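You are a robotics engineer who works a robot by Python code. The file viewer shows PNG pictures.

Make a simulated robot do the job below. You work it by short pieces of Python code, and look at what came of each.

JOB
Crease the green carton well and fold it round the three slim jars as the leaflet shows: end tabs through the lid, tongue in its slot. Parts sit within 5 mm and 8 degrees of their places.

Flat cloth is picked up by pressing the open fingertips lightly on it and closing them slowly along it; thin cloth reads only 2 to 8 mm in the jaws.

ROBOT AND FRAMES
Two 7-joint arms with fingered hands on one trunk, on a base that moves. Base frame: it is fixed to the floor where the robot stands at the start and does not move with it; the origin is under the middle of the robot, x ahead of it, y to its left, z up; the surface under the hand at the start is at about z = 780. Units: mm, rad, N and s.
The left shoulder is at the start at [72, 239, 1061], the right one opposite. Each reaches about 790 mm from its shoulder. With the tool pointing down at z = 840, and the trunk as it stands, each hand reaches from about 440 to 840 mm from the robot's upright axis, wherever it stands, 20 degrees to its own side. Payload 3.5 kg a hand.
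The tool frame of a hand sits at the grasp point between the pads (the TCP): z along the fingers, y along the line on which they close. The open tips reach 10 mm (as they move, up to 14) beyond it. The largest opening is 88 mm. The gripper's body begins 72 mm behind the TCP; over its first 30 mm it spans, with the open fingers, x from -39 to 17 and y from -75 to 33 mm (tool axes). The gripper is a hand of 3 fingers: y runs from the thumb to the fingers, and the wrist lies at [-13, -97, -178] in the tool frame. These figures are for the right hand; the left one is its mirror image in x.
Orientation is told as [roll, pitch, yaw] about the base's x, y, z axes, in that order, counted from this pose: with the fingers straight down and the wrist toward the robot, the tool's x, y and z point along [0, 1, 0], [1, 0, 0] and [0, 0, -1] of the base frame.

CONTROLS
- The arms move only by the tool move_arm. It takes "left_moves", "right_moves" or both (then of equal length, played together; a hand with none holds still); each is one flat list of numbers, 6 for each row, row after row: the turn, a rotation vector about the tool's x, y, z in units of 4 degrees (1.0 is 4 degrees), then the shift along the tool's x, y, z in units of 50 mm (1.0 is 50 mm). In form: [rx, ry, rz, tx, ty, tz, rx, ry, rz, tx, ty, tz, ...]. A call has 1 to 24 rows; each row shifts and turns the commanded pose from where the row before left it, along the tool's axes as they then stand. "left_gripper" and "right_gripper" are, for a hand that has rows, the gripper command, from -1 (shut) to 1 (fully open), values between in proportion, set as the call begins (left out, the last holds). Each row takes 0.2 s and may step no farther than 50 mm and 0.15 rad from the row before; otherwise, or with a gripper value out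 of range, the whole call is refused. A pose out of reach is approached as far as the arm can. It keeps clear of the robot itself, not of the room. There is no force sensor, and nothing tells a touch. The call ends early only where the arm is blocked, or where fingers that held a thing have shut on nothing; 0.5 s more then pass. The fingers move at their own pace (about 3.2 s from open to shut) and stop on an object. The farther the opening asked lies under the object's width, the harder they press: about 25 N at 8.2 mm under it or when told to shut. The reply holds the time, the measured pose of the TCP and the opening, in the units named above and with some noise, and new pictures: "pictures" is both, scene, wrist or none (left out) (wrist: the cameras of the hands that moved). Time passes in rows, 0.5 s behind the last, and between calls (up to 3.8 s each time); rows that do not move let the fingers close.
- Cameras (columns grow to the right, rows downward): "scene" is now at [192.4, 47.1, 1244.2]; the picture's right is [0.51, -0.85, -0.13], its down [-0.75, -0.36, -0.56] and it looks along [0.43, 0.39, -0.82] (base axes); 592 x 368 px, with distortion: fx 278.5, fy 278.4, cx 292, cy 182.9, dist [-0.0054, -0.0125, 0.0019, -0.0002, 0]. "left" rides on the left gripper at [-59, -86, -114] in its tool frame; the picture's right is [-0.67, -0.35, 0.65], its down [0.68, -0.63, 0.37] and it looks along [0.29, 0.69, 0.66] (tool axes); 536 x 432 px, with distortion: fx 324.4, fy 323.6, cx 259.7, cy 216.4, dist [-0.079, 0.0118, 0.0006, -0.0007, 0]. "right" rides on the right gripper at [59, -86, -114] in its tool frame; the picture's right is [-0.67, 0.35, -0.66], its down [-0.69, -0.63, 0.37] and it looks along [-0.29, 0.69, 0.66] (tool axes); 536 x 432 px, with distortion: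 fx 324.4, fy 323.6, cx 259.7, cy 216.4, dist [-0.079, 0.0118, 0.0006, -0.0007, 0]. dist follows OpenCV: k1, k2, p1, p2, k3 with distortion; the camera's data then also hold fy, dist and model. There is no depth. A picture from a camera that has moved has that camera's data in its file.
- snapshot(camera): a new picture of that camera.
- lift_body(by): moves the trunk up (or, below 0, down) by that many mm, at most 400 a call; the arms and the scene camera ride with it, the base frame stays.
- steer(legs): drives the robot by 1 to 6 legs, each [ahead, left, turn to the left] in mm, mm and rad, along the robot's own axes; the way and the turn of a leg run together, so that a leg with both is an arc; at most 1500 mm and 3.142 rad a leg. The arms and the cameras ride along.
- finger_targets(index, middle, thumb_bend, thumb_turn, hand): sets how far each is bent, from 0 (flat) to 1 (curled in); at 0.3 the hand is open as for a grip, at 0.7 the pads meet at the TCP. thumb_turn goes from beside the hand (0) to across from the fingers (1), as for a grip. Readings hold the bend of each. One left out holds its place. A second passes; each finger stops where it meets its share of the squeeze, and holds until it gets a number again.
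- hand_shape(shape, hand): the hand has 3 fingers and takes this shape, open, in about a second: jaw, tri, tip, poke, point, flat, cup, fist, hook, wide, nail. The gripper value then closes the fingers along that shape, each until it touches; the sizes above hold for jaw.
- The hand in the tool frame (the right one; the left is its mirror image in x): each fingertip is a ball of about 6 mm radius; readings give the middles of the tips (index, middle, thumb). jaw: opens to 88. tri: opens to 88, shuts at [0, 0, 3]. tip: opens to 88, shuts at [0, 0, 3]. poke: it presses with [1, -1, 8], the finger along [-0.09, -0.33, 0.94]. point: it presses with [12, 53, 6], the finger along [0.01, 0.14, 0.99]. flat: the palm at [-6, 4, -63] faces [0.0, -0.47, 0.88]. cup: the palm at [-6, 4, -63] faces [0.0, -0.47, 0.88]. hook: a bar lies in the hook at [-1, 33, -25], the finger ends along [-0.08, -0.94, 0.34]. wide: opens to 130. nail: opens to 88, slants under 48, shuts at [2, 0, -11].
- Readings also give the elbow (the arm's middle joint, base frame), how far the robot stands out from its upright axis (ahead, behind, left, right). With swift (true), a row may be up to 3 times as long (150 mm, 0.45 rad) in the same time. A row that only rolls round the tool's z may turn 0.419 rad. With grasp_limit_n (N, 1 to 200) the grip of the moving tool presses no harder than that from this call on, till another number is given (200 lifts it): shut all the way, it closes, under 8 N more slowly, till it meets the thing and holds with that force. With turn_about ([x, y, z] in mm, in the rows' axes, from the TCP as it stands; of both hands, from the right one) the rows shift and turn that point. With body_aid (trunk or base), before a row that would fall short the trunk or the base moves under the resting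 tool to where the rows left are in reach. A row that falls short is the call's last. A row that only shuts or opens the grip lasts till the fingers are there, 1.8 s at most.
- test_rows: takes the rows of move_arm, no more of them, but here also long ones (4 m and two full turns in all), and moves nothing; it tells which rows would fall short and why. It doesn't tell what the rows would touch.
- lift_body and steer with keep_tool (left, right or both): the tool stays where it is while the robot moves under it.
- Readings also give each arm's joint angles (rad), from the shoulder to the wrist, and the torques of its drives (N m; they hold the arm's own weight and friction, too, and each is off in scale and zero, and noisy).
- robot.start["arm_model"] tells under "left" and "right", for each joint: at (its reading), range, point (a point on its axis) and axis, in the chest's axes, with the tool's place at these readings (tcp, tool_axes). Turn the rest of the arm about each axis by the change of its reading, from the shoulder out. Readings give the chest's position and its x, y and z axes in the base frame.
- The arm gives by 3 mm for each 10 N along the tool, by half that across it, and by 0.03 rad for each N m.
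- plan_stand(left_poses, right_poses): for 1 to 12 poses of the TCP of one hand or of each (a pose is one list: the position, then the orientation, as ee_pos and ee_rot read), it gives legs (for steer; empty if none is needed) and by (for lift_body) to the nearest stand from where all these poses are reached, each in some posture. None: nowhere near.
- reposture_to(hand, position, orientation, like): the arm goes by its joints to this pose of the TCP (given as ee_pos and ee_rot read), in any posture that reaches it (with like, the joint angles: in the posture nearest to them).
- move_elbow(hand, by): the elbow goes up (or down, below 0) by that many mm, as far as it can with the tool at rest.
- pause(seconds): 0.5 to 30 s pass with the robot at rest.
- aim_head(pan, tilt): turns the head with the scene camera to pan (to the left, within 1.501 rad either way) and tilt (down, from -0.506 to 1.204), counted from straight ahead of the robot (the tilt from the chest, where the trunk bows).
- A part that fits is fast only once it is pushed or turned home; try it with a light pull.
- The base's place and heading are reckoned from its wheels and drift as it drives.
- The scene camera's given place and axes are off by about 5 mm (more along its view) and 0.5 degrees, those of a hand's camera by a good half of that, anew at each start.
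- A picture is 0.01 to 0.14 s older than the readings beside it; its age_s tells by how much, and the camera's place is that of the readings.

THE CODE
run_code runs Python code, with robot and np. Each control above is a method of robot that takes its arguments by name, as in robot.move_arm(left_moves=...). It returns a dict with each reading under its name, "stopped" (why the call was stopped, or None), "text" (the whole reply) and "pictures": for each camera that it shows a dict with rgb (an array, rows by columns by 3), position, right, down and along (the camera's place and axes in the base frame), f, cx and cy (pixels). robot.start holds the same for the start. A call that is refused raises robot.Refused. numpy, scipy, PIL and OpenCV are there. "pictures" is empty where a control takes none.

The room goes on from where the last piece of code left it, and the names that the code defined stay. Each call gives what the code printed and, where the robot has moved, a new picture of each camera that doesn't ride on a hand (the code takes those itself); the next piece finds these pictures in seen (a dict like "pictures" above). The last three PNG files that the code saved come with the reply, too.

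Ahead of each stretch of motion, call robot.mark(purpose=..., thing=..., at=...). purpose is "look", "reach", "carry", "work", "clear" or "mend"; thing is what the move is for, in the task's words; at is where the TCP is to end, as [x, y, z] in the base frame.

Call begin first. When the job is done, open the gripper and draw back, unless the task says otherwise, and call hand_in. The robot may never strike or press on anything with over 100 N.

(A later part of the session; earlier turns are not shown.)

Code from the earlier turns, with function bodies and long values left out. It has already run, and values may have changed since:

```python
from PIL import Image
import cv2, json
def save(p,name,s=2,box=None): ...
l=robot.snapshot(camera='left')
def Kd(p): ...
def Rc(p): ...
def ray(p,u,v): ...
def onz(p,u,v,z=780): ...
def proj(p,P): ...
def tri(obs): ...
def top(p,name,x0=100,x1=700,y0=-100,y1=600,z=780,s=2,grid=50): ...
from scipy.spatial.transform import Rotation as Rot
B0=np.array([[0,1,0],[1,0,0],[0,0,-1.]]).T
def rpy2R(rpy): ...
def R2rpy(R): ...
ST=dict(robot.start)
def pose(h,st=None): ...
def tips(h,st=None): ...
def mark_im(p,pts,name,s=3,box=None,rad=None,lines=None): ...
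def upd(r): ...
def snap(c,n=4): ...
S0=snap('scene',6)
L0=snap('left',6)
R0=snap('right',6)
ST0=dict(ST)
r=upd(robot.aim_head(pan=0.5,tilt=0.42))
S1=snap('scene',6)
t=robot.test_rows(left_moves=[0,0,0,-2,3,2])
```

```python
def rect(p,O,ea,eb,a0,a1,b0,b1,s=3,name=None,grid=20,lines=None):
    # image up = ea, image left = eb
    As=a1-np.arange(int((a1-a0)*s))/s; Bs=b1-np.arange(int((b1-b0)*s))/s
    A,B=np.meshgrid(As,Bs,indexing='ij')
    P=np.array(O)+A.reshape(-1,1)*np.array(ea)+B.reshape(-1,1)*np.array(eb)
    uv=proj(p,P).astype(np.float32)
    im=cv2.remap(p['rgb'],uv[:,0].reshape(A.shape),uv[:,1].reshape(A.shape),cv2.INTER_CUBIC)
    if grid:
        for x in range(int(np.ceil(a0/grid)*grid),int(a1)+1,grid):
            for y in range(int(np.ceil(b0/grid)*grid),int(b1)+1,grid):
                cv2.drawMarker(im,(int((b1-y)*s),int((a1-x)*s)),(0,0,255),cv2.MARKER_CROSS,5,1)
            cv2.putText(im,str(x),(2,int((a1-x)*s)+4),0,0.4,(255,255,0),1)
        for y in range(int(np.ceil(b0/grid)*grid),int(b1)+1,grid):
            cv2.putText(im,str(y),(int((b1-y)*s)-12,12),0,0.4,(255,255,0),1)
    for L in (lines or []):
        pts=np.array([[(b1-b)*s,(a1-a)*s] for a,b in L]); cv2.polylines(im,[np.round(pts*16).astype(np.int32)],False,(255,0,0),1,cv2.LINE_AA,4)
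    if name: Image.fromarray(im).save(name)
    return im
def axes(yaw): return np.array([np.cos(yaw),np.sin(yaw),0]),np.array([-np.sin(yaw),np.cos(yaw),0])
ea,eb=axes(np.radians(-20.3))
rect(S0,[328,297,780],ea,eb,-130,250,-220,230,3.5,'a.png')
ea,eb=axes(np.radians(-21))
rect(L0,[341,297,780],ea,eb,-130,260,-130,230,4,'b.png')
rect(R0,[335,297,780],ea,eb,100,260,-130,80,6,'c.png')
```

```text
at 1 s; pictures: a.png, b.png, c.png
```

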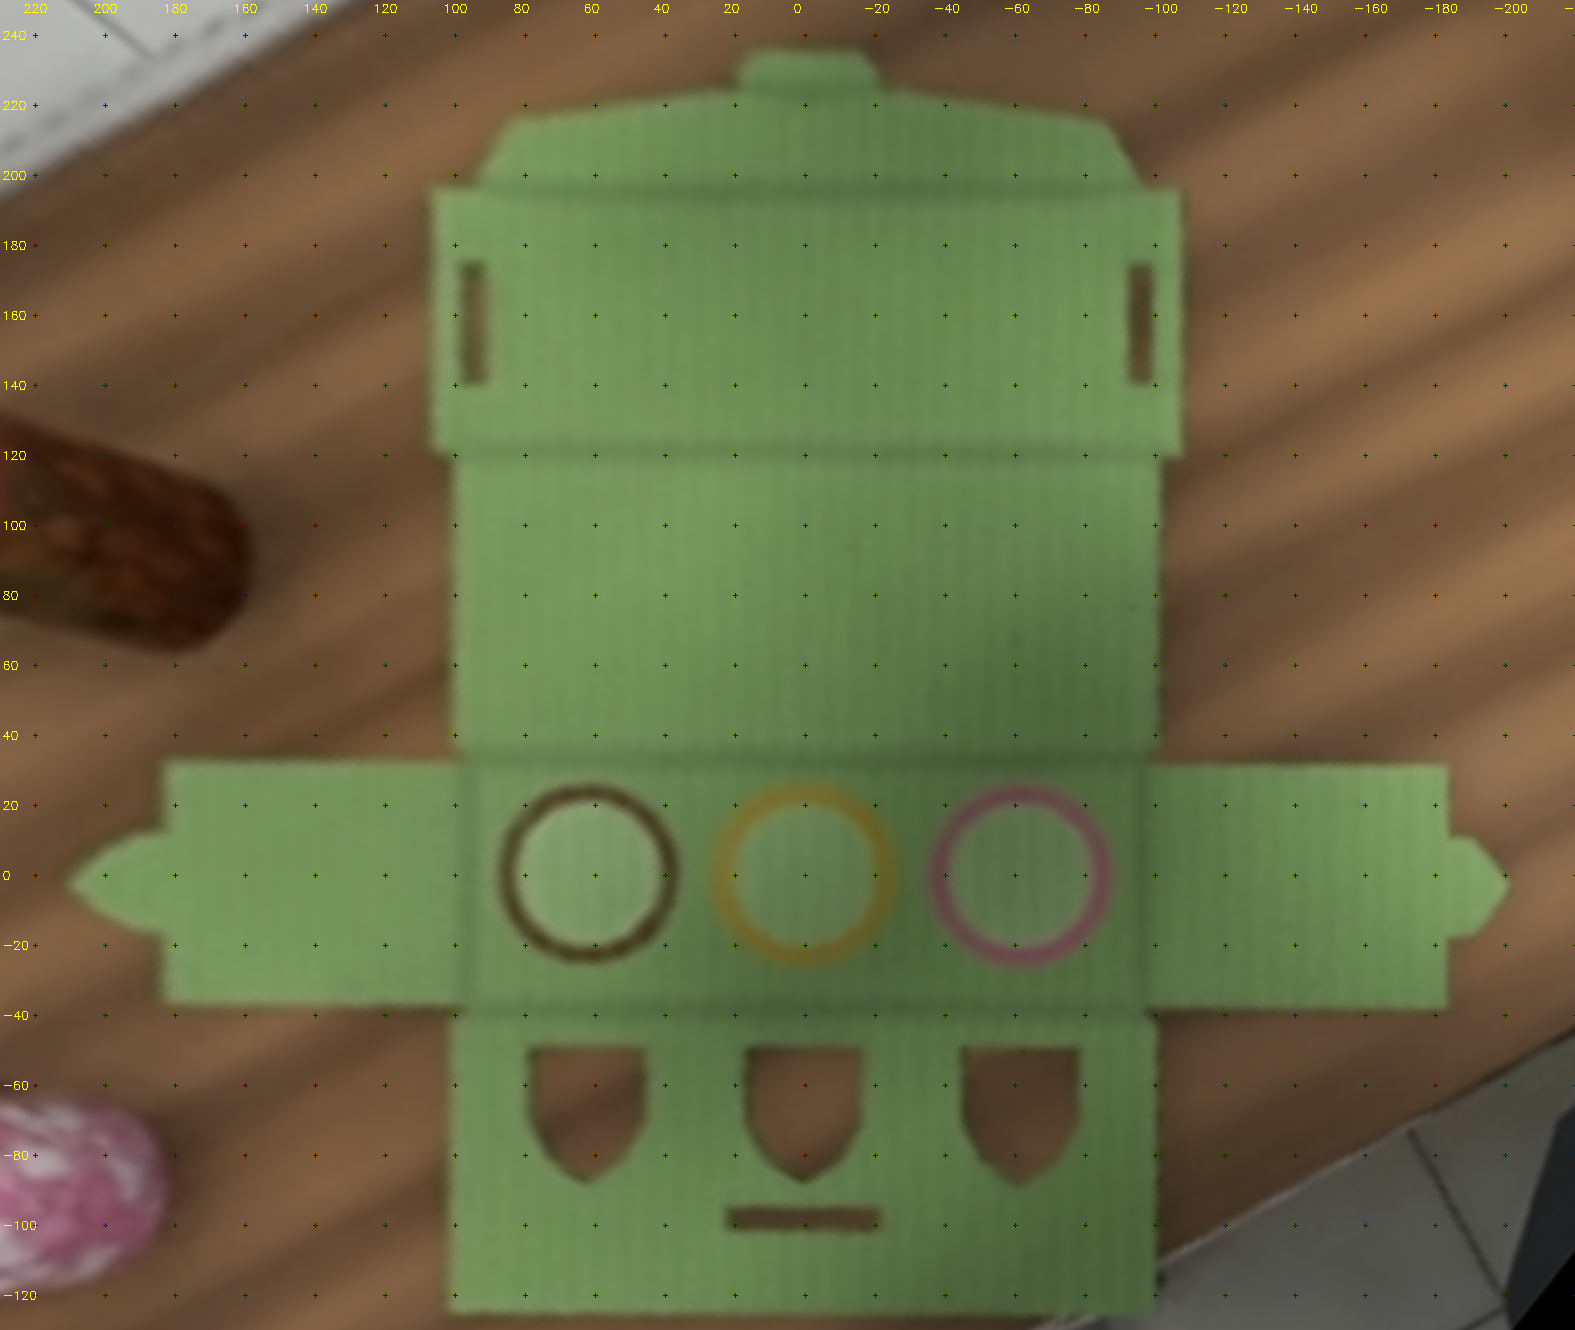

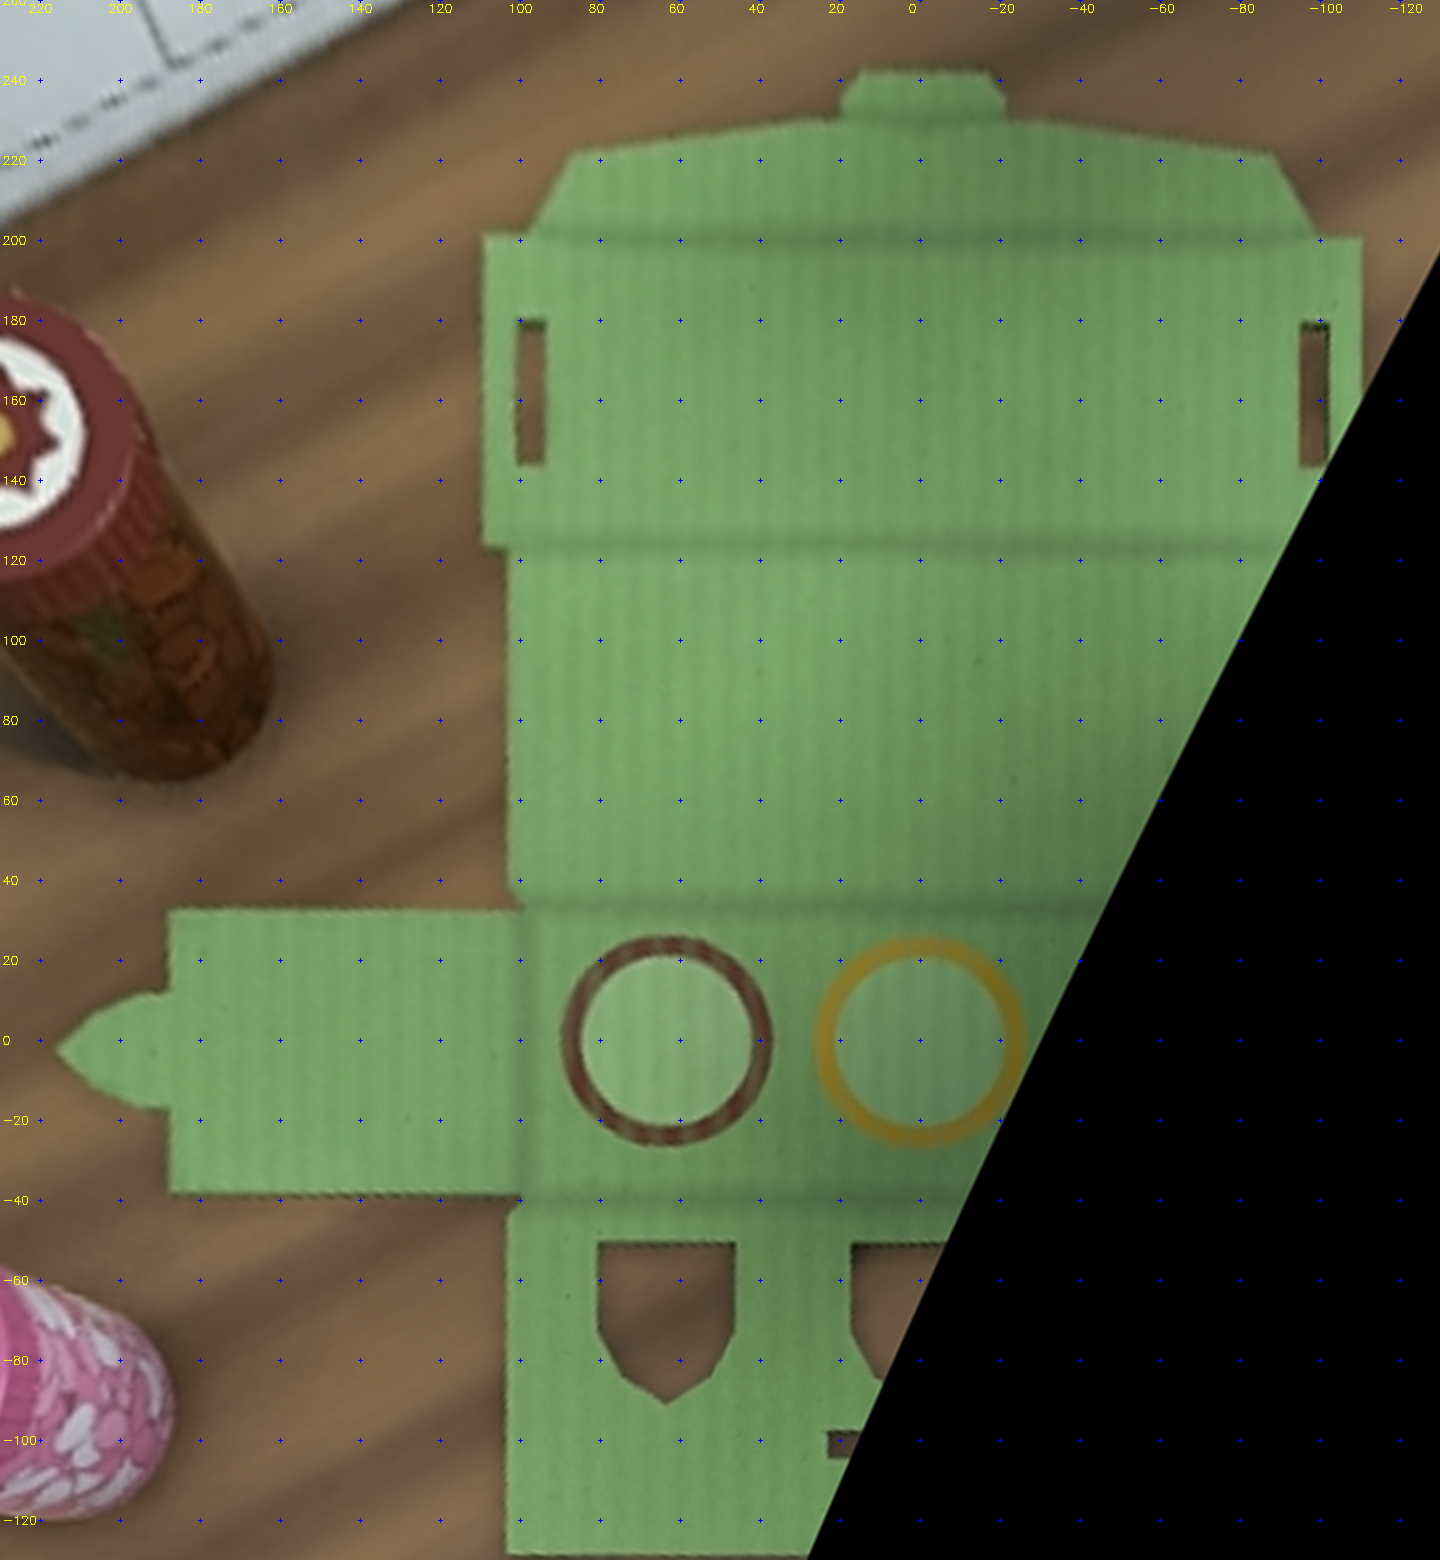

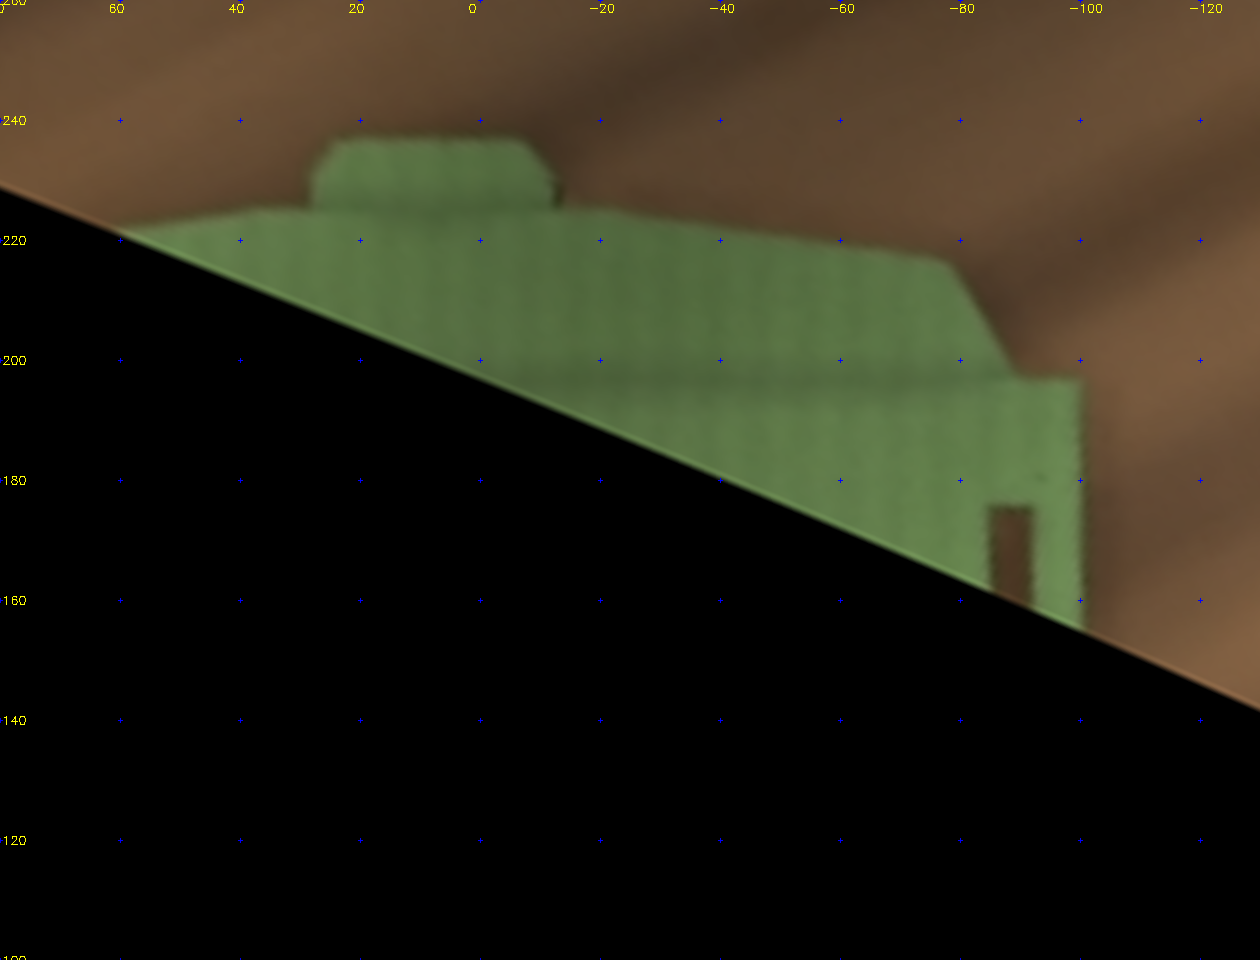

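```python
from scipy.optimize import least_squares
from scipy.ndimage import map_coordinates, gaussian_filter1d
def win(c): return [(-50.5,c+17.3),(-50.5,c-17.3),(-72.5,c-17.3),(-84,c-11.3),(-91,c),(-84,c+11.3),(-72.5,c+17.3),(-50.5,c+17.3)]
def box(a0,a1,b0,b1): return [(a0,b0),(a0,b1),(a1,b1),(a1,b0),(a0,b0)]
OUT={'L':[[(32.7,99),(32.7,188),(12,188),(12,195),(7.2,205.8),(-2.8,216.3),(-12.8,205.8),(-17.6,195),(-17.6,188),(-38.3,188),(-38.3,99)]],
 'R':[[(32.7,-99),(32.7,-188),(12,-188),(12,-195),(7.2,-200),(-2.8,-207),(-12.8,-200),(-17.6,-195),(-17.6,-188),(-38.3,-188),(-38.3,-99)]],
 'F':[[(-39.3,99),(-44,103.3),(-128.7,103.3),(-128.7,-103.3),(-44,-103.3),(-39.3,-99)],win(0),win(63.4),win(-63.4),box(-97.7,-104.5,-23,23)],
 'B':[[(33.5,99),(38,103.3),(123.3,103.3)],[(33.5,-99),(38,-103.3),(123.3,-103.3)]],
 'D':[[(123.3,103.3),(123.3,110),(201.2,110),(201.2,99)],[(123.3,-103.3),(123.3,-110),(201.2,-110),(201.2,-99)],box(143.7,180,94,101.6),box(143.7,180,-94,-101.6)],
 'P':[[(201.2,99),(221.6,87.5),(230,28),(230,20.7)],[(201.2,-99),(221.6,-87.5),(230,-28),(230,-20.7)]],
 'T':[[(230,20.7),(235.5,20.7),(242.5,15.7),(242.5,-15.7),(235.5,-20.7),(230,-20.7)]]}
HG={'L':99,'R':-99,'F':-39.3,'B':33.5,'D':123.3,'P':201.2,'T':230}
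PAR={'L':'O','R':'O','F':'O','B':'O','D':'B','P':'D','T':'P'}
SC=0.99
def fold(k,P,ang,sc=None):
    # P: (n,3) flat coords in true mm (a,b,n) -> carton frame
    sc=sc or SC; P=np.array(P,float).reshape(-1,3).copy()
    while k!='O':
        t=np.radians(ang.get(k,0)); i=1 if k in 'LR' else 0; sg=-1 if k in 'RF' else 1
        d=(P[:,i]-HG[k]*sc)*sg; n=P[:,2].copy()
        P[:,i]=HG[k]*sc+sg*(d*np.cos(t)-n*np.sin(t)); P[:,2]=d*np.sin(t)+n*np.cos(t); k=PAR[k]
    return P
def C2W(P,C):
    ea,eb=axes(C['yaw']); P=np.array(P,float); return np.array([C['x'],C['y'],C['z']])+P@np.array([ea,eb,[0,0,1]])
def W2C(P,C):
    ea,eb=axes(C['yaw']); return (np.array(P,float)-[C['x'],C['y'],C['z']])@np.array([ea,eb,[0,0,1]]).T
def mpt(k,ab,C,sc=None,n=0):
    sc=sc or SC; ab=np.array(ab,float).reshape(-1,2)
    return C2W(fold(k,np.c_[ab*sc,np.full(len(ab),n)],C,sc),C)
def mlines(C,sc=None):
    Ls=[mpt(k,L,C,sc) for k in OUT for L in OUT[k]]
    th=np.linspace(0,2*np.pi,25)
    for c in (-63.4,0,63.4): Ls.append(mpt('O',np.c_[26.4*np.cos(th),c+26.4*np.sin(th)],C,sc))
    Ls.append(mpt('O',box(-39.3,33.5,-99,99),C,sc))
    for k,w in (('D',103),('P',99),('T',20.7)): Ls.append(mpt(k,[(HG[k],w),(HG[k],-w)],C,sc))
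    return Ls
def green(rgb):
    f=rgb.astype(float); return (f[...,1]-np.maximum(f[...,0],f[...,2]))/(f.max(-1)+10)
def edges(p,C,sc=None,rng=3,panels='LRFBDPT',step=6):
    im=p['rgb'].astype(float); H,W=im.shape[:2]; out=[]
    ts=np.arange(-rng-1,rng+1.01,.25)
    for k in panels:
        for L in OUT[k]:
            L=np.array(L,float)
            for a,b in zip(L[:-1],L[1:]):
                ln=np.linalg.norm(b-a)
                if ln<10: continue
                n=max(1,int((ln-8)/step)); e=(b-a)/ln
                for t in (np.arange(n)+.5)/n*(ln-8)+4:
                    q=a+e*t; uv=proj(p,mpt(k,[q,q+e],C,sc))
                    if not(rng+2<uv[0,0]<W-rng-3 and rng+2<uv[0,1]<H-rng-3): continue
                    d=uv[1]-uv[0]; d/=np.linalg.norm(d)+1e-9; nn=np.array([-d[1],d[0]])
                    pts=uv[0]+ts[:,None]*nn
                    c=np.stack([map_coordinates(im[...,i],[pts[:,1],pts[:,0]],order=1) for i in range(3)],1)
                    g=green(c); g0,g1=g[:3].mean(),g[-3:].mean()
                    if not(max(g0,g1)>.1 and min(g0,g1)<.03): continue
                    dc=c[-3:].mean(0)-c[:3].mean(0); s_=(c-c[:3].mean(0))@dc/(dc@dc)
                    cr=np.where((s_[:-1]<.5)&(s_[1:]>=.5))[0]
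                    if len(cr)!=1: continue
                    j=cr[0]; tt=ts[j]+.25*(.5-s_[j])/(s_[j+1]-s_[j])
                    out.append((k,q,e,uv[0]+tt*nn))
    return out
def eres(p,E,C,sc=None):
    r=[]
    for k in OUT:
        Ek=[e for e in E if e[0]==k]
        if not Ek: continue
        q=np.array([e[1] for e in Ek]); d=np.array([e[2] for e in Ek]); m=np.array([e[3] for e in Ek])
        u0=proj(p,mpt(k,q,C,sc)); u1=proj(p,mpt(k,q+d,C,sc)); t=u1-u0; t/=np.linalg.norm(t,axis=1)[:,None]+1e-9
        r.append((m-u0)[:,1]*t[:,0]-(m-u0)[:,0]*t[:,1])
    return np.concatenate(r) if r else np.zeros(0)
def fit(ps,C,free,sc=None,rngs=(5,3,2),panels='LRFBDPT',verbose=True):
    C=dict(C)
    for rng in rngs:
        Es=[edges(p,C,sc,rng,panels) for p in ps]; x0=np.array([C.get(k,0.) for k in free],float)
        w=np.array([.01 if k=='yaw' else 1 for k in free])
        def f(x):
            c=dict(C); c.update(zip(free,x0+x*w)); return np.concatenate([eres(p,E,c,sc) for p,E in zip(ps,Es)]+[x*.03])
        s=least_squares(f,np.zeros(len(free)),loss='soft_l1',f_scale=.5); C.update(zip(free,map(float,x0+s.x*w)))
    if verbose: print('fit',{k:round(np.degrees(C[k]) if k=='yaw' else C[k],2) for k in free},'n',[{k:sum(e[0]==k for e in E) for k in panels} for E in Es],'rms',np.round([np.median(np.abs(eres(p,E,C,sc)))*1.48 if E else 0 for p,E in zip(ps,Es)],2))
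    return C,Es
Cs,(ES0,)=fit([S0],dict(x=328,y=297,z=780,yaw=np.radians(-20.5)),['x','y','z','yaw'],.974)
Cs1,(ES1,)=fit([S1],Cs,['x','y','z','yaw'],.974)
Cl,(EL0,)=fit([L0],dict(x=341,y=297,z=780,yaw=np.radians(-21.2)),['x','y','z','yaw'],1.)
Cr,(ER0,)=fit([R0],dict(x=335,y=306,z=780,yaw=np.radians(-21)),['x','y','z','yaw'],.985)
# point features
def crops(items,name,w=14,s=12):
    ims=[]
    for p,u,v in items:
        M=np.array([[1/s,0,u-w],[0,1/s,v-w]],float)
        im=cv2.warpAffine(p['rgb'],M,(2*w*s,2*w*s),flags=cv2.INTER_CUBIC|cv2.WARP_INVERSE_MAP)
        cv2.drawMarker(im,(w*s,w*s),(0,0,255),cv2.MARKER_CROSS,2*s,1); cv2.putText(im,'%.1f %.1f'%(u,v),(3,14),0,.5,(255,0,0),1); ims.append(im)
    while len(ims)%5: ims.append(ims[0]*0)
    Image.fromarray(np.vstack([np.hstack(ims[i:i+5]) for i in range(0,len(ims),5)])).save(name)
crops([(S0,228,117.5),(S1,213,228.3),(L0,305.5,211),(S0,146,157.5),(S1,125,275),(S0,485,121),(S1,457,225.5),(R0,227,191),(S0,420.5,139.5),(S1,402,243.5),(R0,154,173.5),(L0,446,4.5),(S0,247,109),(S1,232,216),(L0,282,210),(S1,235,99),(L0,130.5,98),(S1,418.5,99.3),(R0,292,19),(S0,79,231)],'a.png',12,12)
```

```text
fit {'x': 328.14, 'y': 297.26, 'z': 779.92, 'yaw': np.float64(-20.53)} n [{'L': 34, 'R': 32, 'F': 105, 'B': 24, 'D': 27, 'P': 20, 'T': 3}] rms [0.14]
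fit {'x': 329.02, 'y': 296.46, 'z': 777.8, 'yaw': np.float64(-20.58)} n [{'L': 34, 'R': 0, 'F': 32, 'B': 22, 'D': 28, 'P': 20, 'T': 3}] rms [0.16]
fit {'x': 340.92, 'y': 296.98, 'z': 779.77, 'yaw': np.float64(-21.17)} n [{'L': 34, 'R': 0, 'F': 40, 'B': 12, 'D': 32, 'P': 20, 'T': 3}] rms [0.18]
fit {'x': 341.63, 'y': 307.78, 'z': 769.35, 'yaw': np.float64(-21.32)} n [{'L': 0, 'R': 0, 'F': 0, 'B': 0, 'D': 8, 'P': 12, 'T': 3}] rms [0.09]
at 1 s; pictures: a.png
```

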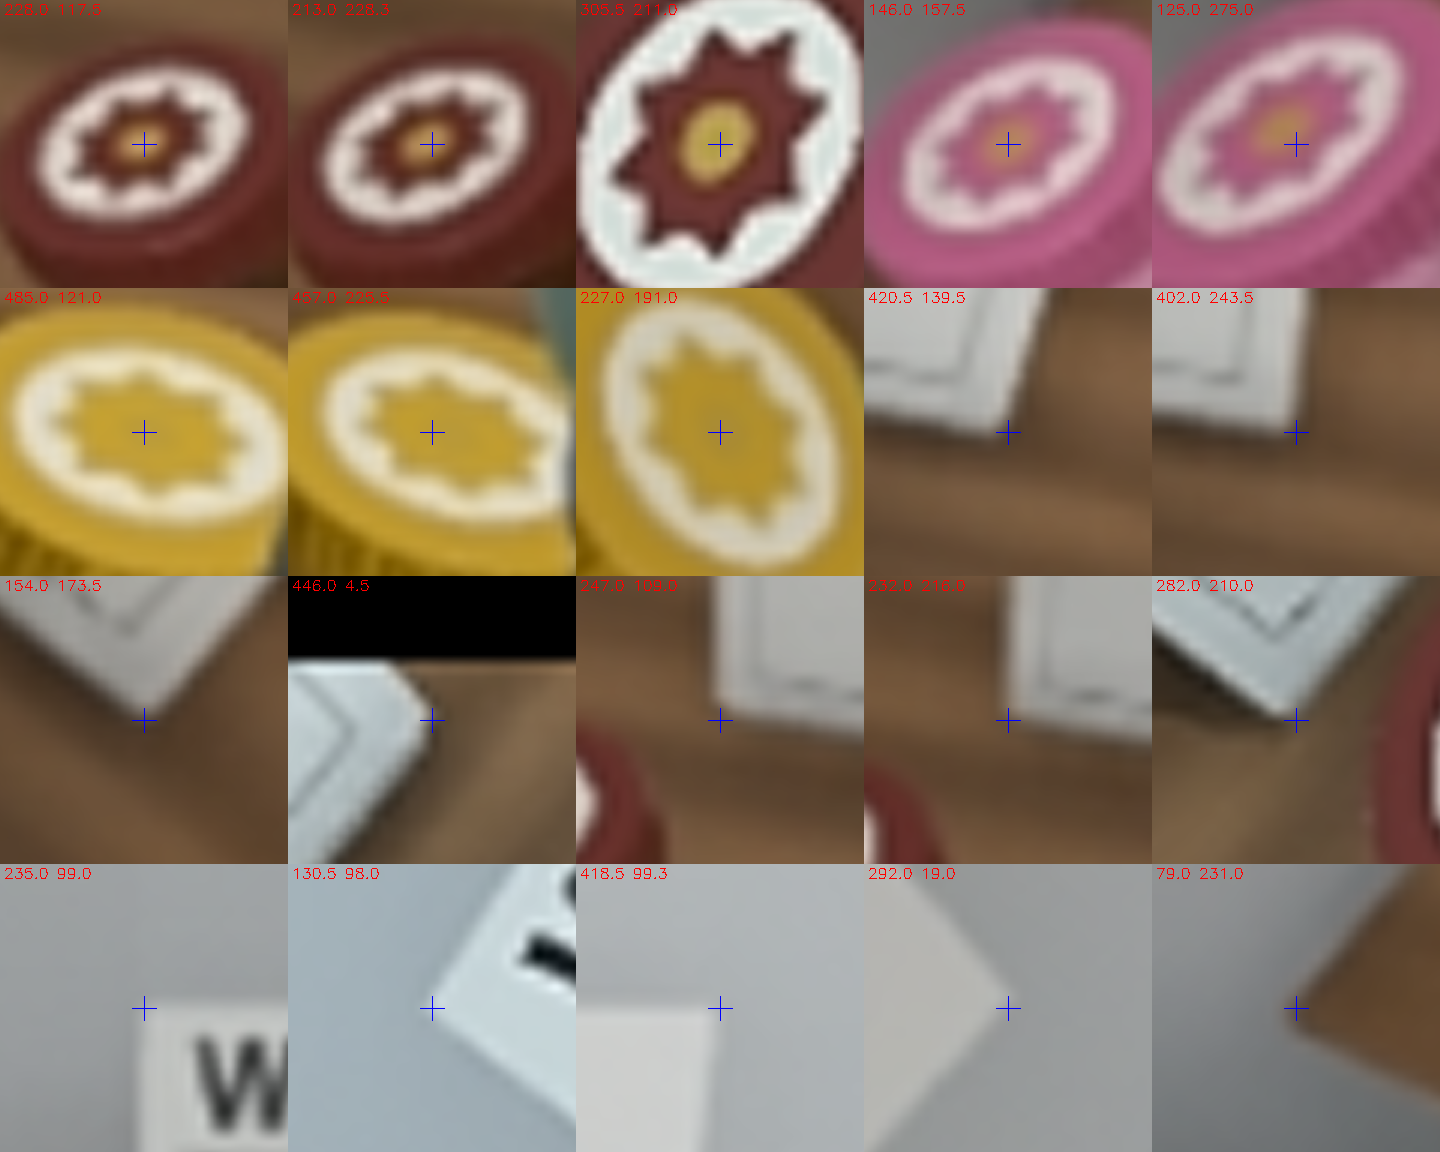

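```python
CAL={c:np.zeros(6) for c in ('scene','left','right')}
def corr(p,e):
    q=dict(p); p0=p.get('raw',p); R=Rc(p0); U,_,Vt=np.linalg.svd(R); R=U@Vt
    q['position']=np.array(p0['position'])+R.T@e[:3]
    R2=Rot.from_rotvec(np.radians(e[3:])).as_matrix().T@R
    q['right'],q['down'],q['along']=R2; q['raw']={k:p0[k] for k in ('position','right','down','along')}; return q
for p,c in ((S0,'scene'),(S1,'scene'),(L0,'left'),(R0,'right')): p['cam']=c
PICS=dict(S0=S0,S1=S1,L0=L0,R0=R0)
EDG=dict(S0=(ES0,0),S1=(ES1,0),L0=(EL0,0),R0=(ER0,0))
PTS={'brown':dict(S0=(227.9,117.5),S1=(212.5,228.3),L0=(305.2,210.9)),'pink':dict(S0=(146,157.4),S1=(123.9,274.1)),
'yellow':dict(S0=(485.4,121.2),S1=(458.6,225.6),R0=(227,191)),'lbr':dict(S0=(420.1,139.7),S1=(401.9,243.3),R0=(154.1,173.4),L0=(446.1,4.3)),
'lbl':dict(S0=(246.5,108.3),S1=(232,215.7),L0=(281.2,210.3)),'ltl':dict(S1=(234.7,98.4),L0=(130.3,98)),'ltr':dict(S1=(418.3,99.2),R0=(292.5,18.8))}
SIG={'scene':np.array([4,4,7,.5,.5,.5]),'left':np.array([2.2,2.2,4,.28,.28,.28]),'right':np.array([2.2,2.2,4,.28,.28,.28])}
names=list(PTS); pn=list(PICS)
X0={n:(tri([(PICS[k],*uv) for k,uv in PTS[n].items()])[0] if n!='pink' else onz(S0,146,157.4,860)) for n in names}
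def unpack(x):
    cal={c:x[6*i:6*i+6] for i,c in enumerate(CAL)}; j=18
    pe={n:x[j+6*i:j+6*i+6] for i,n in enumerate(pn)}; j+=6*len(pn)
    X={n:X0[n]+x[j+3*i:j+3*i+3] for i,n in enumerate(names)}; j+=3*len(names)
    C=dict(x=337+x[j],y=297+x[j+1],z=781+x[j+2],yaw=np.radians(-21+x[j+3])); return cal,pe,X,C,.99+x[j+4]*.01,x[j+5:j+8]
def f(x):
    cal,pe,X,C,sc,fo=unpack(x); P={n:corr(PICS[n],cal[PICS[n]['cam']]+pe[n]) for n in pn}
    r=[cal[c]/SIG[c] for c in cal]+[pe[n]/np.array([.4,.4,.4,.08,.08,.08]) for n in pn]
    r+=[eres(P[n],EDG[n][0],C,sc)/.6 for n in EDG]
    for n in names:
        for k,uv in PTS[n].items(): r.append((proj(P[k],X[n])[0]-uv)/.35)
    r.append([(C['z']-781)/6,(X['pink'][2]-X['brown'][2])/.2,(X['yellow'][2]-X['brown'][2])/.2,(X['lbl'][2]-X['lbr'][2])/.3,(X['ltl'][2]-X['ltr'][2])/.3])
    r.append(fo/3)
    for n,h,i,uv in (('L0','left',0,(243,203.3)),('L0','left',1,(228,220.3)),('R0','right',0,(270.3,203.3)),('R0','right',1,(285.8,220)),('S0','left',0,(128.3,74)),('S0','right',0,(509.3,75.5))):
        p_,R_=pose(h,ST0); T=tips(h,ST0)[i]+R_@(fo*[1 if h=='right' else -1,1,1]); r.append((proj(P[n],T)[0]-uv)/1.2)
    return np.concatenate(r)
s=least_squares(f,np.zeros(18+6*len(pn)+3*len(names)+8))
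cal,pe,X,C0,sc,fo=unpack(s.x); np.set_printoptions(precision=2,suppress=True,linewidth=160)
cov=np.sqrt(np.diag(np.linalg.inv(s.jac.T@s.jac)))
print(s.cost,cal,X,C0,np.degrees(C0['yaw']),sc,fo,cov[-8:],s.fun[-12:],sep='\n')
```

```text
40.05136621046782
{'scene': array([-2.66, -6.3 ,  1.43,  0.36,  0.46,  0.45]), 'left': array([ 2.39,  0.98,  3.15, -0.17,  0.02,  0.14]), 'right': array([-1.94,  1.2 , -1.32, -0.09,  0.51,  0.03])}
{'brown': array([486.26, 439.66, 864.87]), 'pink': array([327.98, 526.51, 864.87]), 'yellow': array([663.1 , -15.04, 864.87]), 'lbr': array([653.12,  76.96, 787.89]), 'lbl': array([592.3 , 491.7 , 787.93]), 'ltl': array([ 738.98,  512.19, 1048.61]), 'ltr': array([ 800.48,   98.34, 1048.6 ])}
{'x': np.float64(337.0052563576397), 'y': np.float64(300.07144638439775), 'z': np.float64(785.4119749774271), 'yaw': np.float64(-0.3702079766220003)}
-21.211354602518462
0.9718789949208366
[ 0.6   0.47 -0.49]
[1.83 0.81 2.89 0.14 0.59 1.21 1.84 1.65]
[-0.1  -0.26 -0.83 -0.61 -0.22 -0.07 -0.98  0.13 -0.51  0.3   0.7   0.73]
at 1 s; pictures: none, as the robot has not moved
```

```python
CAL.update({c:cal[c].copy() for c in cal}); SC=0.975; JARS={k:X[k].copy() for k in ('brown','pink','yellow')}; XW=dict(X)
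C={k:float(v) for k,v in C0.items()}
AM=robot.start['arm_model']
def rv(v): return Rot.from_rotvec(v).as_matrix()
def fk(h,q):
    m=AM[h]; R=np.eye(3); t=np.zeros(3); pts=[]; axs=[]
    for i in range(7):
        p=np.array(m['point'][i]); a=np.array(m['axis'][i]); a=a/np.linalg.norm(a)
        pts.append(R@p+t); axs.append(R@a)
        Ri=cv2.Rodrigues(a*(q[i]-m['at'][i]))[0]; t=t+R@(p-Ri@p); R=R@Ri
    return R@np.array(m['tcp'])+t, R@np.array(m['tool_axes']).T, np.array(pts), np.array(axs)
def chest(st=None):
    st=st or ST; return np.array(st['chest position'],float), np.array(st['chest axes'],float).T
def ik(h,P,R,q0,ch=None,it=60,mid=0.):
    cp,cR=ch or chest(); P=cR.T@(np.array(P)-cp); R=cR.T@R; q=np.array(q0,float); rg=np.array(AM[h]['range'])
    for i in range(it):
        p,r,pts,axs=fk(h,q); e=np.r_[(P-p)/300,Rot.from_matrix(R@r.T).as_rotvec()]
        J=np.vstack([np.cross(axs,p-pts).T/300,axs.T]); Ji=J.T@np.linalg.inv(J@J.T+1e-3*np.eye(6))
        dq=Ji@e+(np.eye(7)-Ji@J)@(-mid*(q-rg.mean(1))/(rg[:,1]-rg[:,0])**2)
        dq*=min(1,.2/(np.abs(dq).max()+1e-9)); q=np.clip(q+dq,rg[:,0]+.03,rg[:,1]-.03)
        if np.abs(dq).max()<1e-3: break
    return q,np.linalg.norm(e)*300,cp+pts@cR.T
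TY=np.radians(8.3); eu,ev=axes(TY)
def hR(yaw,pitch=0,roll=0,base=None):
    # yaw (deg, in carton frame) of thumb->finger line; pitch>0: finger tips point forward (wrist low); roll>0: tips point to hand's left
    y=(C['yaw'] if base is None else base)+np.radians(yaw)
    return rv([0,0,y])@rv([np.radians(roll),0,0])@rv([0,-np.radians(pitch),0])@B0
cp,cR=chest()
for h in('left','right'):
    p,r_,pts,_=fk(h,ST[h+'_joint angles']); print(cp+cR@p,cp+cR@pts[3],(cp+cR@pts[3])@ev)
S0c=corr(S0,CAL['scene'])
for uv in [(78.3,231.8),(227.7,57.7),(366.7,365)]: P=onz(S0c,*uv,784); print('table uv',P@eu,P@ev)
plan={'left':[((245,0,10),0,0),((245,0,10),0,-20),((120,0,80),0,0),((-30,0,70),0,0),((-110,0,15),0,20),((0,180,10),0,0),((0,190,10),-45,10)],
'right':[((205,-70,10),70,0),((80,-85,10),90,20),((10,-130,10),90,0),((0,-190,10),90,20),((0,0,10),90,0)]}
for (x,y,hd,dz) in [(0,0,0,0),(0,0,0,150),(-30,-50,30,0),(-30,-50,30,120),(-60,-20,25,120),(-20,-80,40,120)]:
    Rz=rv([0,0,np.radians(hd)]); ch=(Rz@cp+[x,y,dz],Rz@cR); print('stand',x,y,hd,dz)
    for h in plan:
        q=ST[h+'_joint angles']
        for P,yw,pt in plan[h]:
            q,e,pts=ik(h,C2W(P,C),hR(yw,pt),q,ch,150,3.)
            print(' ',h,P,yw,pt,'err %.0f'%e,q,'elbow u %.0f v %.0f z %.0f'%(pts[3]@eu,pts[3]@ev,pts[3][2]))
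```

```text
[ 297.49  422.64 1067.16] [ -21.99  525.27 1086.73] 522.9417581827914
[ 402.87    8.52 1091.52] [ 330.69 -290.48 1274.31] -335.16975710164195
table uv 234.12910690991257 581.7545077192003
table uv 860.4907282239432 578.4177666573183
table uv 227.72235741957763 -11.298987442834841
stand 0 0 0 0
  left (245, 0, 10) 0 0 err 80 [-0.97  2.54  0.75  1.78  1.03 -0.33  1.45] elbow u 342 v 379 z 1173
  left (245, 0, 10) 0 -20 err 134 [-1.01  2.54  0.85  1.54  2.17 -0.69  0.57] elbow u 345 v 379 z 1167
  left (120, 0, 80) 0 0 err 0 [-0.43  2.28  0.42  2.3   1.18 -0.53  1.3 ] elbow u 265 v 434 z 1213
  left (-30, 0, 70) 0 0 err 100 [-0.5   1.12  0.7   2.48  1.59 -1.38  0.73] elbow u 55 v 513 z 977
  left (-110, 0, 15) 0 20 err 61 [-1.09  0.69  0.55  2.48  1.7  -0.48 -0.64] elbow u -118 v 426 z 1023
  left (0, 180, 10) 0 0 err 0 [-0.26  1.15  0.5   1.98  1.76 -1.24  0.05] elbow u 105 v 511 z 952
  left (0, 190, 10) -45 10 err 0 [ 0.05  1.14  0.39  1.53  2.49 -1.8  -0.76] elbow u 165 v 500 z 931
  right (205, -70, 10) 70 0 err 0 [ 1.94  0.32 -1.74  1.49 -2.25  0.81 -2.29] elbow u 377 v -236 z 1091
  right (80, -85, 10) 90 20 err 64 [ 1.59  0.38 -1.54  1.92 -2.83  0.88 -2.17] elbow u 366 v -283 z 994
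  right (10, -130, 10) 90 0 err 0 [ 1.99  0.22 -1.7   1.99 -2.62  1.01 -2.03] elbow u 374 v -203 z 1098
  right (0, -190, 10) 90 20 err 299 [ 2.94 -0.37 -2.16  2.48 -2.83  1.65 -0.31] elbow u 195 v 3 z 1210
  right (0, 0, 10) 90 0 err 0 [ 2.13 -0.12 -1.73  1.36 -2.12  0.73 -2.27] elbow u 339 v -99 z 1102
stand 0 0 0 150
  left (245, 0, 10) 0 0 err 247 [-1.12  2.54  0.85  1.65  0.14 -0.41  2.25] elbow u 348 v 384 z 1298
  left (245, 0, 10) 0 -20 err 262 [-1.12  2.54  0.75  1.45  1.81 -0.29  0.73] elbow u 348 v 386 z 1296
  left (120, 0, 80) 0 0 err 57 [-1.12  2.49  0.74  2.09  0.22 -0.57  2.1 ] elbow u 340 v 397 z 1297
  left (-30, 0, 70) 0 0 err 52 [-1.12  2.19  0.4   2.4  -0.26 -0.77  2.3 ] elbow u 271 v 467 z 1291
  left (-110, 0, 15) 0 20 err 365 [-1.12  2.28  0.21  2.38 -0.91 -1.78  2.94] elbow u 287 v 455 z 1290
  left (0, 180, 10) 0 0 err 196 [-1.12  2.29  0.42  1.73 -1.25 -0.47  2.97] elbow u 295 v 447 z 1292
  left (0, 190, 10) -45 10 err 354 [-1.12  2.54  0.1   1.35 -1.74 -1.24  2.97] elbow u 339 v 401 z 1290
  right (205, -70, 10) 70 0 err 0 [ 1.61  0.13 -1.81  1.17 -2.48  0.65 -2.23] elbow u 361 v -212 z 1125
  right (80, -85, 10) 90 20 err 111 [ 1.11  0.24 -1.48  1.57 -2.83  0.65 -2.43] elbow u 294 v -277 z 1007
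  right (10, -130, 10) 90 0 err 37 [ 1.58  0.09 -1.87  1.7  -2.83  0.94 -2.06] elbow u 355 v -202 z 1112
  right (0, -190, 10) 90 20 err 567 [ 2.49 -0.37 -2.54  2.34 -2.83  2.22 -0.08] elbow u 280 v -30 z 1287
  right (0, 0, 10) 90 0 err 0 [ 1.69 -0.31 -1.88  1.01 -2.36  0.62 -2.31] elbow u 314 v -87 z 1121
stand -30 -50 30 0
  left (245, 0, 10) 0 0 err 416 [-1.01  2.54  0.93  1.53  1.39 -0.21  0.98] elbow u 73 v 454 z 1169
  left (245, 0, 10) 0 -20 err 458 [-1.05  2.54  1.05  1.36  2.2  -0.73  0.48] elbow u 75 v 454 z 1166
  left (120, 0, 80) 0 0 err 210 [-0.89  2.54  0.99  1.69  1.97 -0.35  0.38] elbow u 70 v 446 z 1191
  left (-30, 0, 70) 0 0 err 28 [-0.73  2.54  0.75  2.07  1.71 -0.24  0.43] elbow u 59 v 439 z 1212
  left (-110, 0, 15) 0 20 err 1 [-1.05  2.28  0.65  2.22 -1.11 -0.36  2.8 ] elbow u -3 v 486 z 1153
  left (0, 180, 10) 0 0 err 180 [-1.05  2.54  0.59  1.3   0.23  0.53  1.49] elbow u 68 v 461 z 1157
  left (0, 190, 10) -45 10 err 286 [-1.12  2.54  0.59  0.76  0.02  1.58  0.52] elbow u 68 v 465 z 1144
  right (205, -70, 10) 70 0 err 0 [ 1.65  0.95 -1.55  1.87 -2.59  1.11 -2.18] elbow u 452 v -258 z 1065
  right (80, -85, 10) 90 20 err 151 [ 1.51  0.88 -1.56  2.24 -2.83  1.17 -1.95] elbow u 449 v -255 z 1024
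  right (10, -130, 10) 90 0 err 2 [ 1.8   0.68 -1.69  2.24 -2.83  1.31 -1.94] elbow u 449 v -170 z 1080
  right (0, -190, 10) 90 20 err 398 [ 2.94 -0.37 -2.52  2.48 -2.83  1.96  0.38] elbow u 141 v 55 z 1212
  right (0, 0, 10) 90 0 err 0 [ 1.93  0.42 -1.74  1.68 -2.46  0.98 -2.04] elbow u 422 v -88 z 1098
stand -30 -50 30 120
  left (245, 0, 10) 0 0 err 481 [-1.12  2.54  1.    1.51  0.52 -0.29  1.72] elbow u 75 v 460 z 1271
  left (245, 0, 10) 0 -20 err 521 [-1.12  2.54  0.95  1.41  1.81 -0.47  0.72] elbow u 74 v 460 z 1270
  left (120, 0, 80) 0 0 err 280 [-1.12  2.54  0.93  1.69  0.85 -0.22  1.32] elbow u 74 v 460 z 1270
  left (-30, 0, 70) 0 0 err 96 [-1.12  2.54  0.89  1.94  0.51 -0.23  1.41] elbow u 73 v 461 z 1269
  left (-110, 0, 15) 0 20 err 158 [-1.12  2.54  0.59  2.   -1.05 -0.82  2.97] elbow u 68 v 465 z 1264
  left (0, 180, 10) 0 0 err 390 [-1.1   2.54  0.2   1.44 -1.74 -0.44  2.97] elbow u 59 v 469 z 1264
  left (0, 190, 10) -45 10 err 447 [-1.12  2.54  0.09  1.15 -2.   -1.11  2.97] elbow u 56 v 472 z 1260
  right (205, -70, 10) 70 0 err 0 [ 1.42  0.79 -1.6   1.66 -2.82  0.96 -2.06] elbow u 443 v -240 z 1106
  right (80, -85, 10) 90 20 err 234 [ 2.2  -0.15 -2.54  2.03 -2.83  1.39 -0.35] elbow u 309 v 36 z 1225
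  right (10, -130, 10) 90 0 err 94 [ 1.69  0.5  -1.96  2.03 -2.83  1.17 -1.67] elbow u 438 v -134 z 1144
  right (0, -190, 10) 90 20 err 267 [ 2.35 -0.37 -2.54  2.28 -2.83  1.83 -0.1 ] elbow u 238 v 68 z 1230
  right (0, 0, 10) 90 0 err 0 [ 1.65  0.29 -1.79  1.47 -2.71  0.9  -1.99] elbow u 410 v -80 z 1118
stand -60 -20 25 120
  left (245, 0, 10) 0 0 err 481 [-1.12  2.54  0.98  1.48  0.55 -0.3   1.77] elbow u 93 v 482 z 1271
  left (245, 0, 10) 0 -20 err 521 [-1.12  2.54  0.94  1.35  1.87 -0.48  0.71] elbow u 92 v 483 z 1270
  left (120, 0, 80) 0 0 err 279 [-1.12  2.54  0.93  1.68  0.83 -0.27  1.42] elbow u 92 v 483 z 1270
  left (-30, 0, 70) 0 0 err 96 [-1.12  2.54  0.89  1.97  0.45 -0.32  1.59] elbow u 92 v 483 z 1269
  left (-110, 0, 15) 0 20 err 169 [-1.12  2.54  0.62  2.07 -0.87 -0.87  2.84] elbow u 87 v 488 z 1264
  left (0, 180, 10) 0 0 err 376 [-1.1   2.54  0.22  1.45 -1.71 -0.4   2.97] elbow u 79 v 493 z 1263
  left (0, 190, 10) -45 10 err 436 [-1.12  2.54  0.09  1.16 -1.97 -1.08  2.97] elbow u 75 v 496 z 1260
  right (205, -70, 10) 70 0 err 0 [ 1.45  0.75 -1.62  1.55 -2.69  0.83 -2.16] elbow u 401 v -233 z 1110
  right (80, -85, 10) 90 20 err 157 [ 1.    0.73 -1.29  1.91 -2.83  0.83 -2.26] elbow u 346 v -282 z 1008
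  right (10, -130, 10) 90 0 err 79 [ 1.56  0.59 -1.83  2.01 -2.83  1.09 -1.92] elbow u 403 v -180 z 1117
  right (0, -190, 10) 90 20 err 303 [ 2.36 -0.37 -2.54  2.3  -2.83  1.83  0.01] elbow u 221 v 78 z 1231
  right (0, 0, 10) 90 0 err 0 [ 1.64  0.3  -1.77  1.45 -2.65  0.83 -2.09] elbow u 381 v -88 z 1117
stand -20 -80 40 120
  left (245, 0, 10) 0 0 err 548 [-1.12  2.54  1.03  1.55  0.53 -0.31  1.67] elbow u -9 v 440 z 1272
  left (245, 0, 10) 0 -20 err 589 [-1.12  2.54  0.98  1.47  1.67 -0.49  0.83] elbow u -9 v 440 z 1271
  left (120, 0, 80) 0 0 err 358 [-1.11  2.54  0.94  1.66  0.94 -0.17  1.16] elbow u -10 v 440 z 1272
  left (-30, 0, 70) 0 0 err 177 [-1.12  2.54  0.88  1.81  0.8  -0.07  1.04] elbow u -11 v 441 z 1269
  left (-110, 0, 15) 0 20 err 198 [-1.12  2.54  0.67  1.85 -1.26 -0.68  2.97] elbow u -15 v 444 z 1265
  left (0, 180, 10) 0 0 err 453 [-1.07  2.54  0.21  1.45 -1.76 -0.41  2.97] elbow u -26 v 446 z 1269
  left (0, 190, 10) -45 10 err 500 [-1.12  2.54  0.11  1.2  -2.06 -1.03  2.97] elbow u -29 v 449 z 1260
  right (205, -70, 10) 70 0 err 28 [ 1.34  0.95 -1.57  1.78 -2.83  1.05 -1.96] elbow u 477 v -238 z 1110
  right (80, -85, 10) 90 20 err 210 [ 2.2  -0.15 -2.54  2.09 -2.83  1.45 -0.26] elbow u 293 v 65 z 1223
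  right (10, -130, 10) 90 0 err 110 [ 1.77  0.54 -2.08  2.09 -2.83  1.24 -1.45] elbow u 456 v -85 z 1169
  right (0, -190, 10) 90 20 err 200 [ 2.29 -0.37 -2.54  2.27 -2.83  1.81 -0.12] elbow u 227 v 83 z 1215
  right (0, 0, 10) 90 0 err 0 [ 1.61  0.43 -1.77  1.56 -2.79  1.   -1.91] elbow u 440 v -69 z 1119
at 1 s; pictures: none, as the robot has not moved
```

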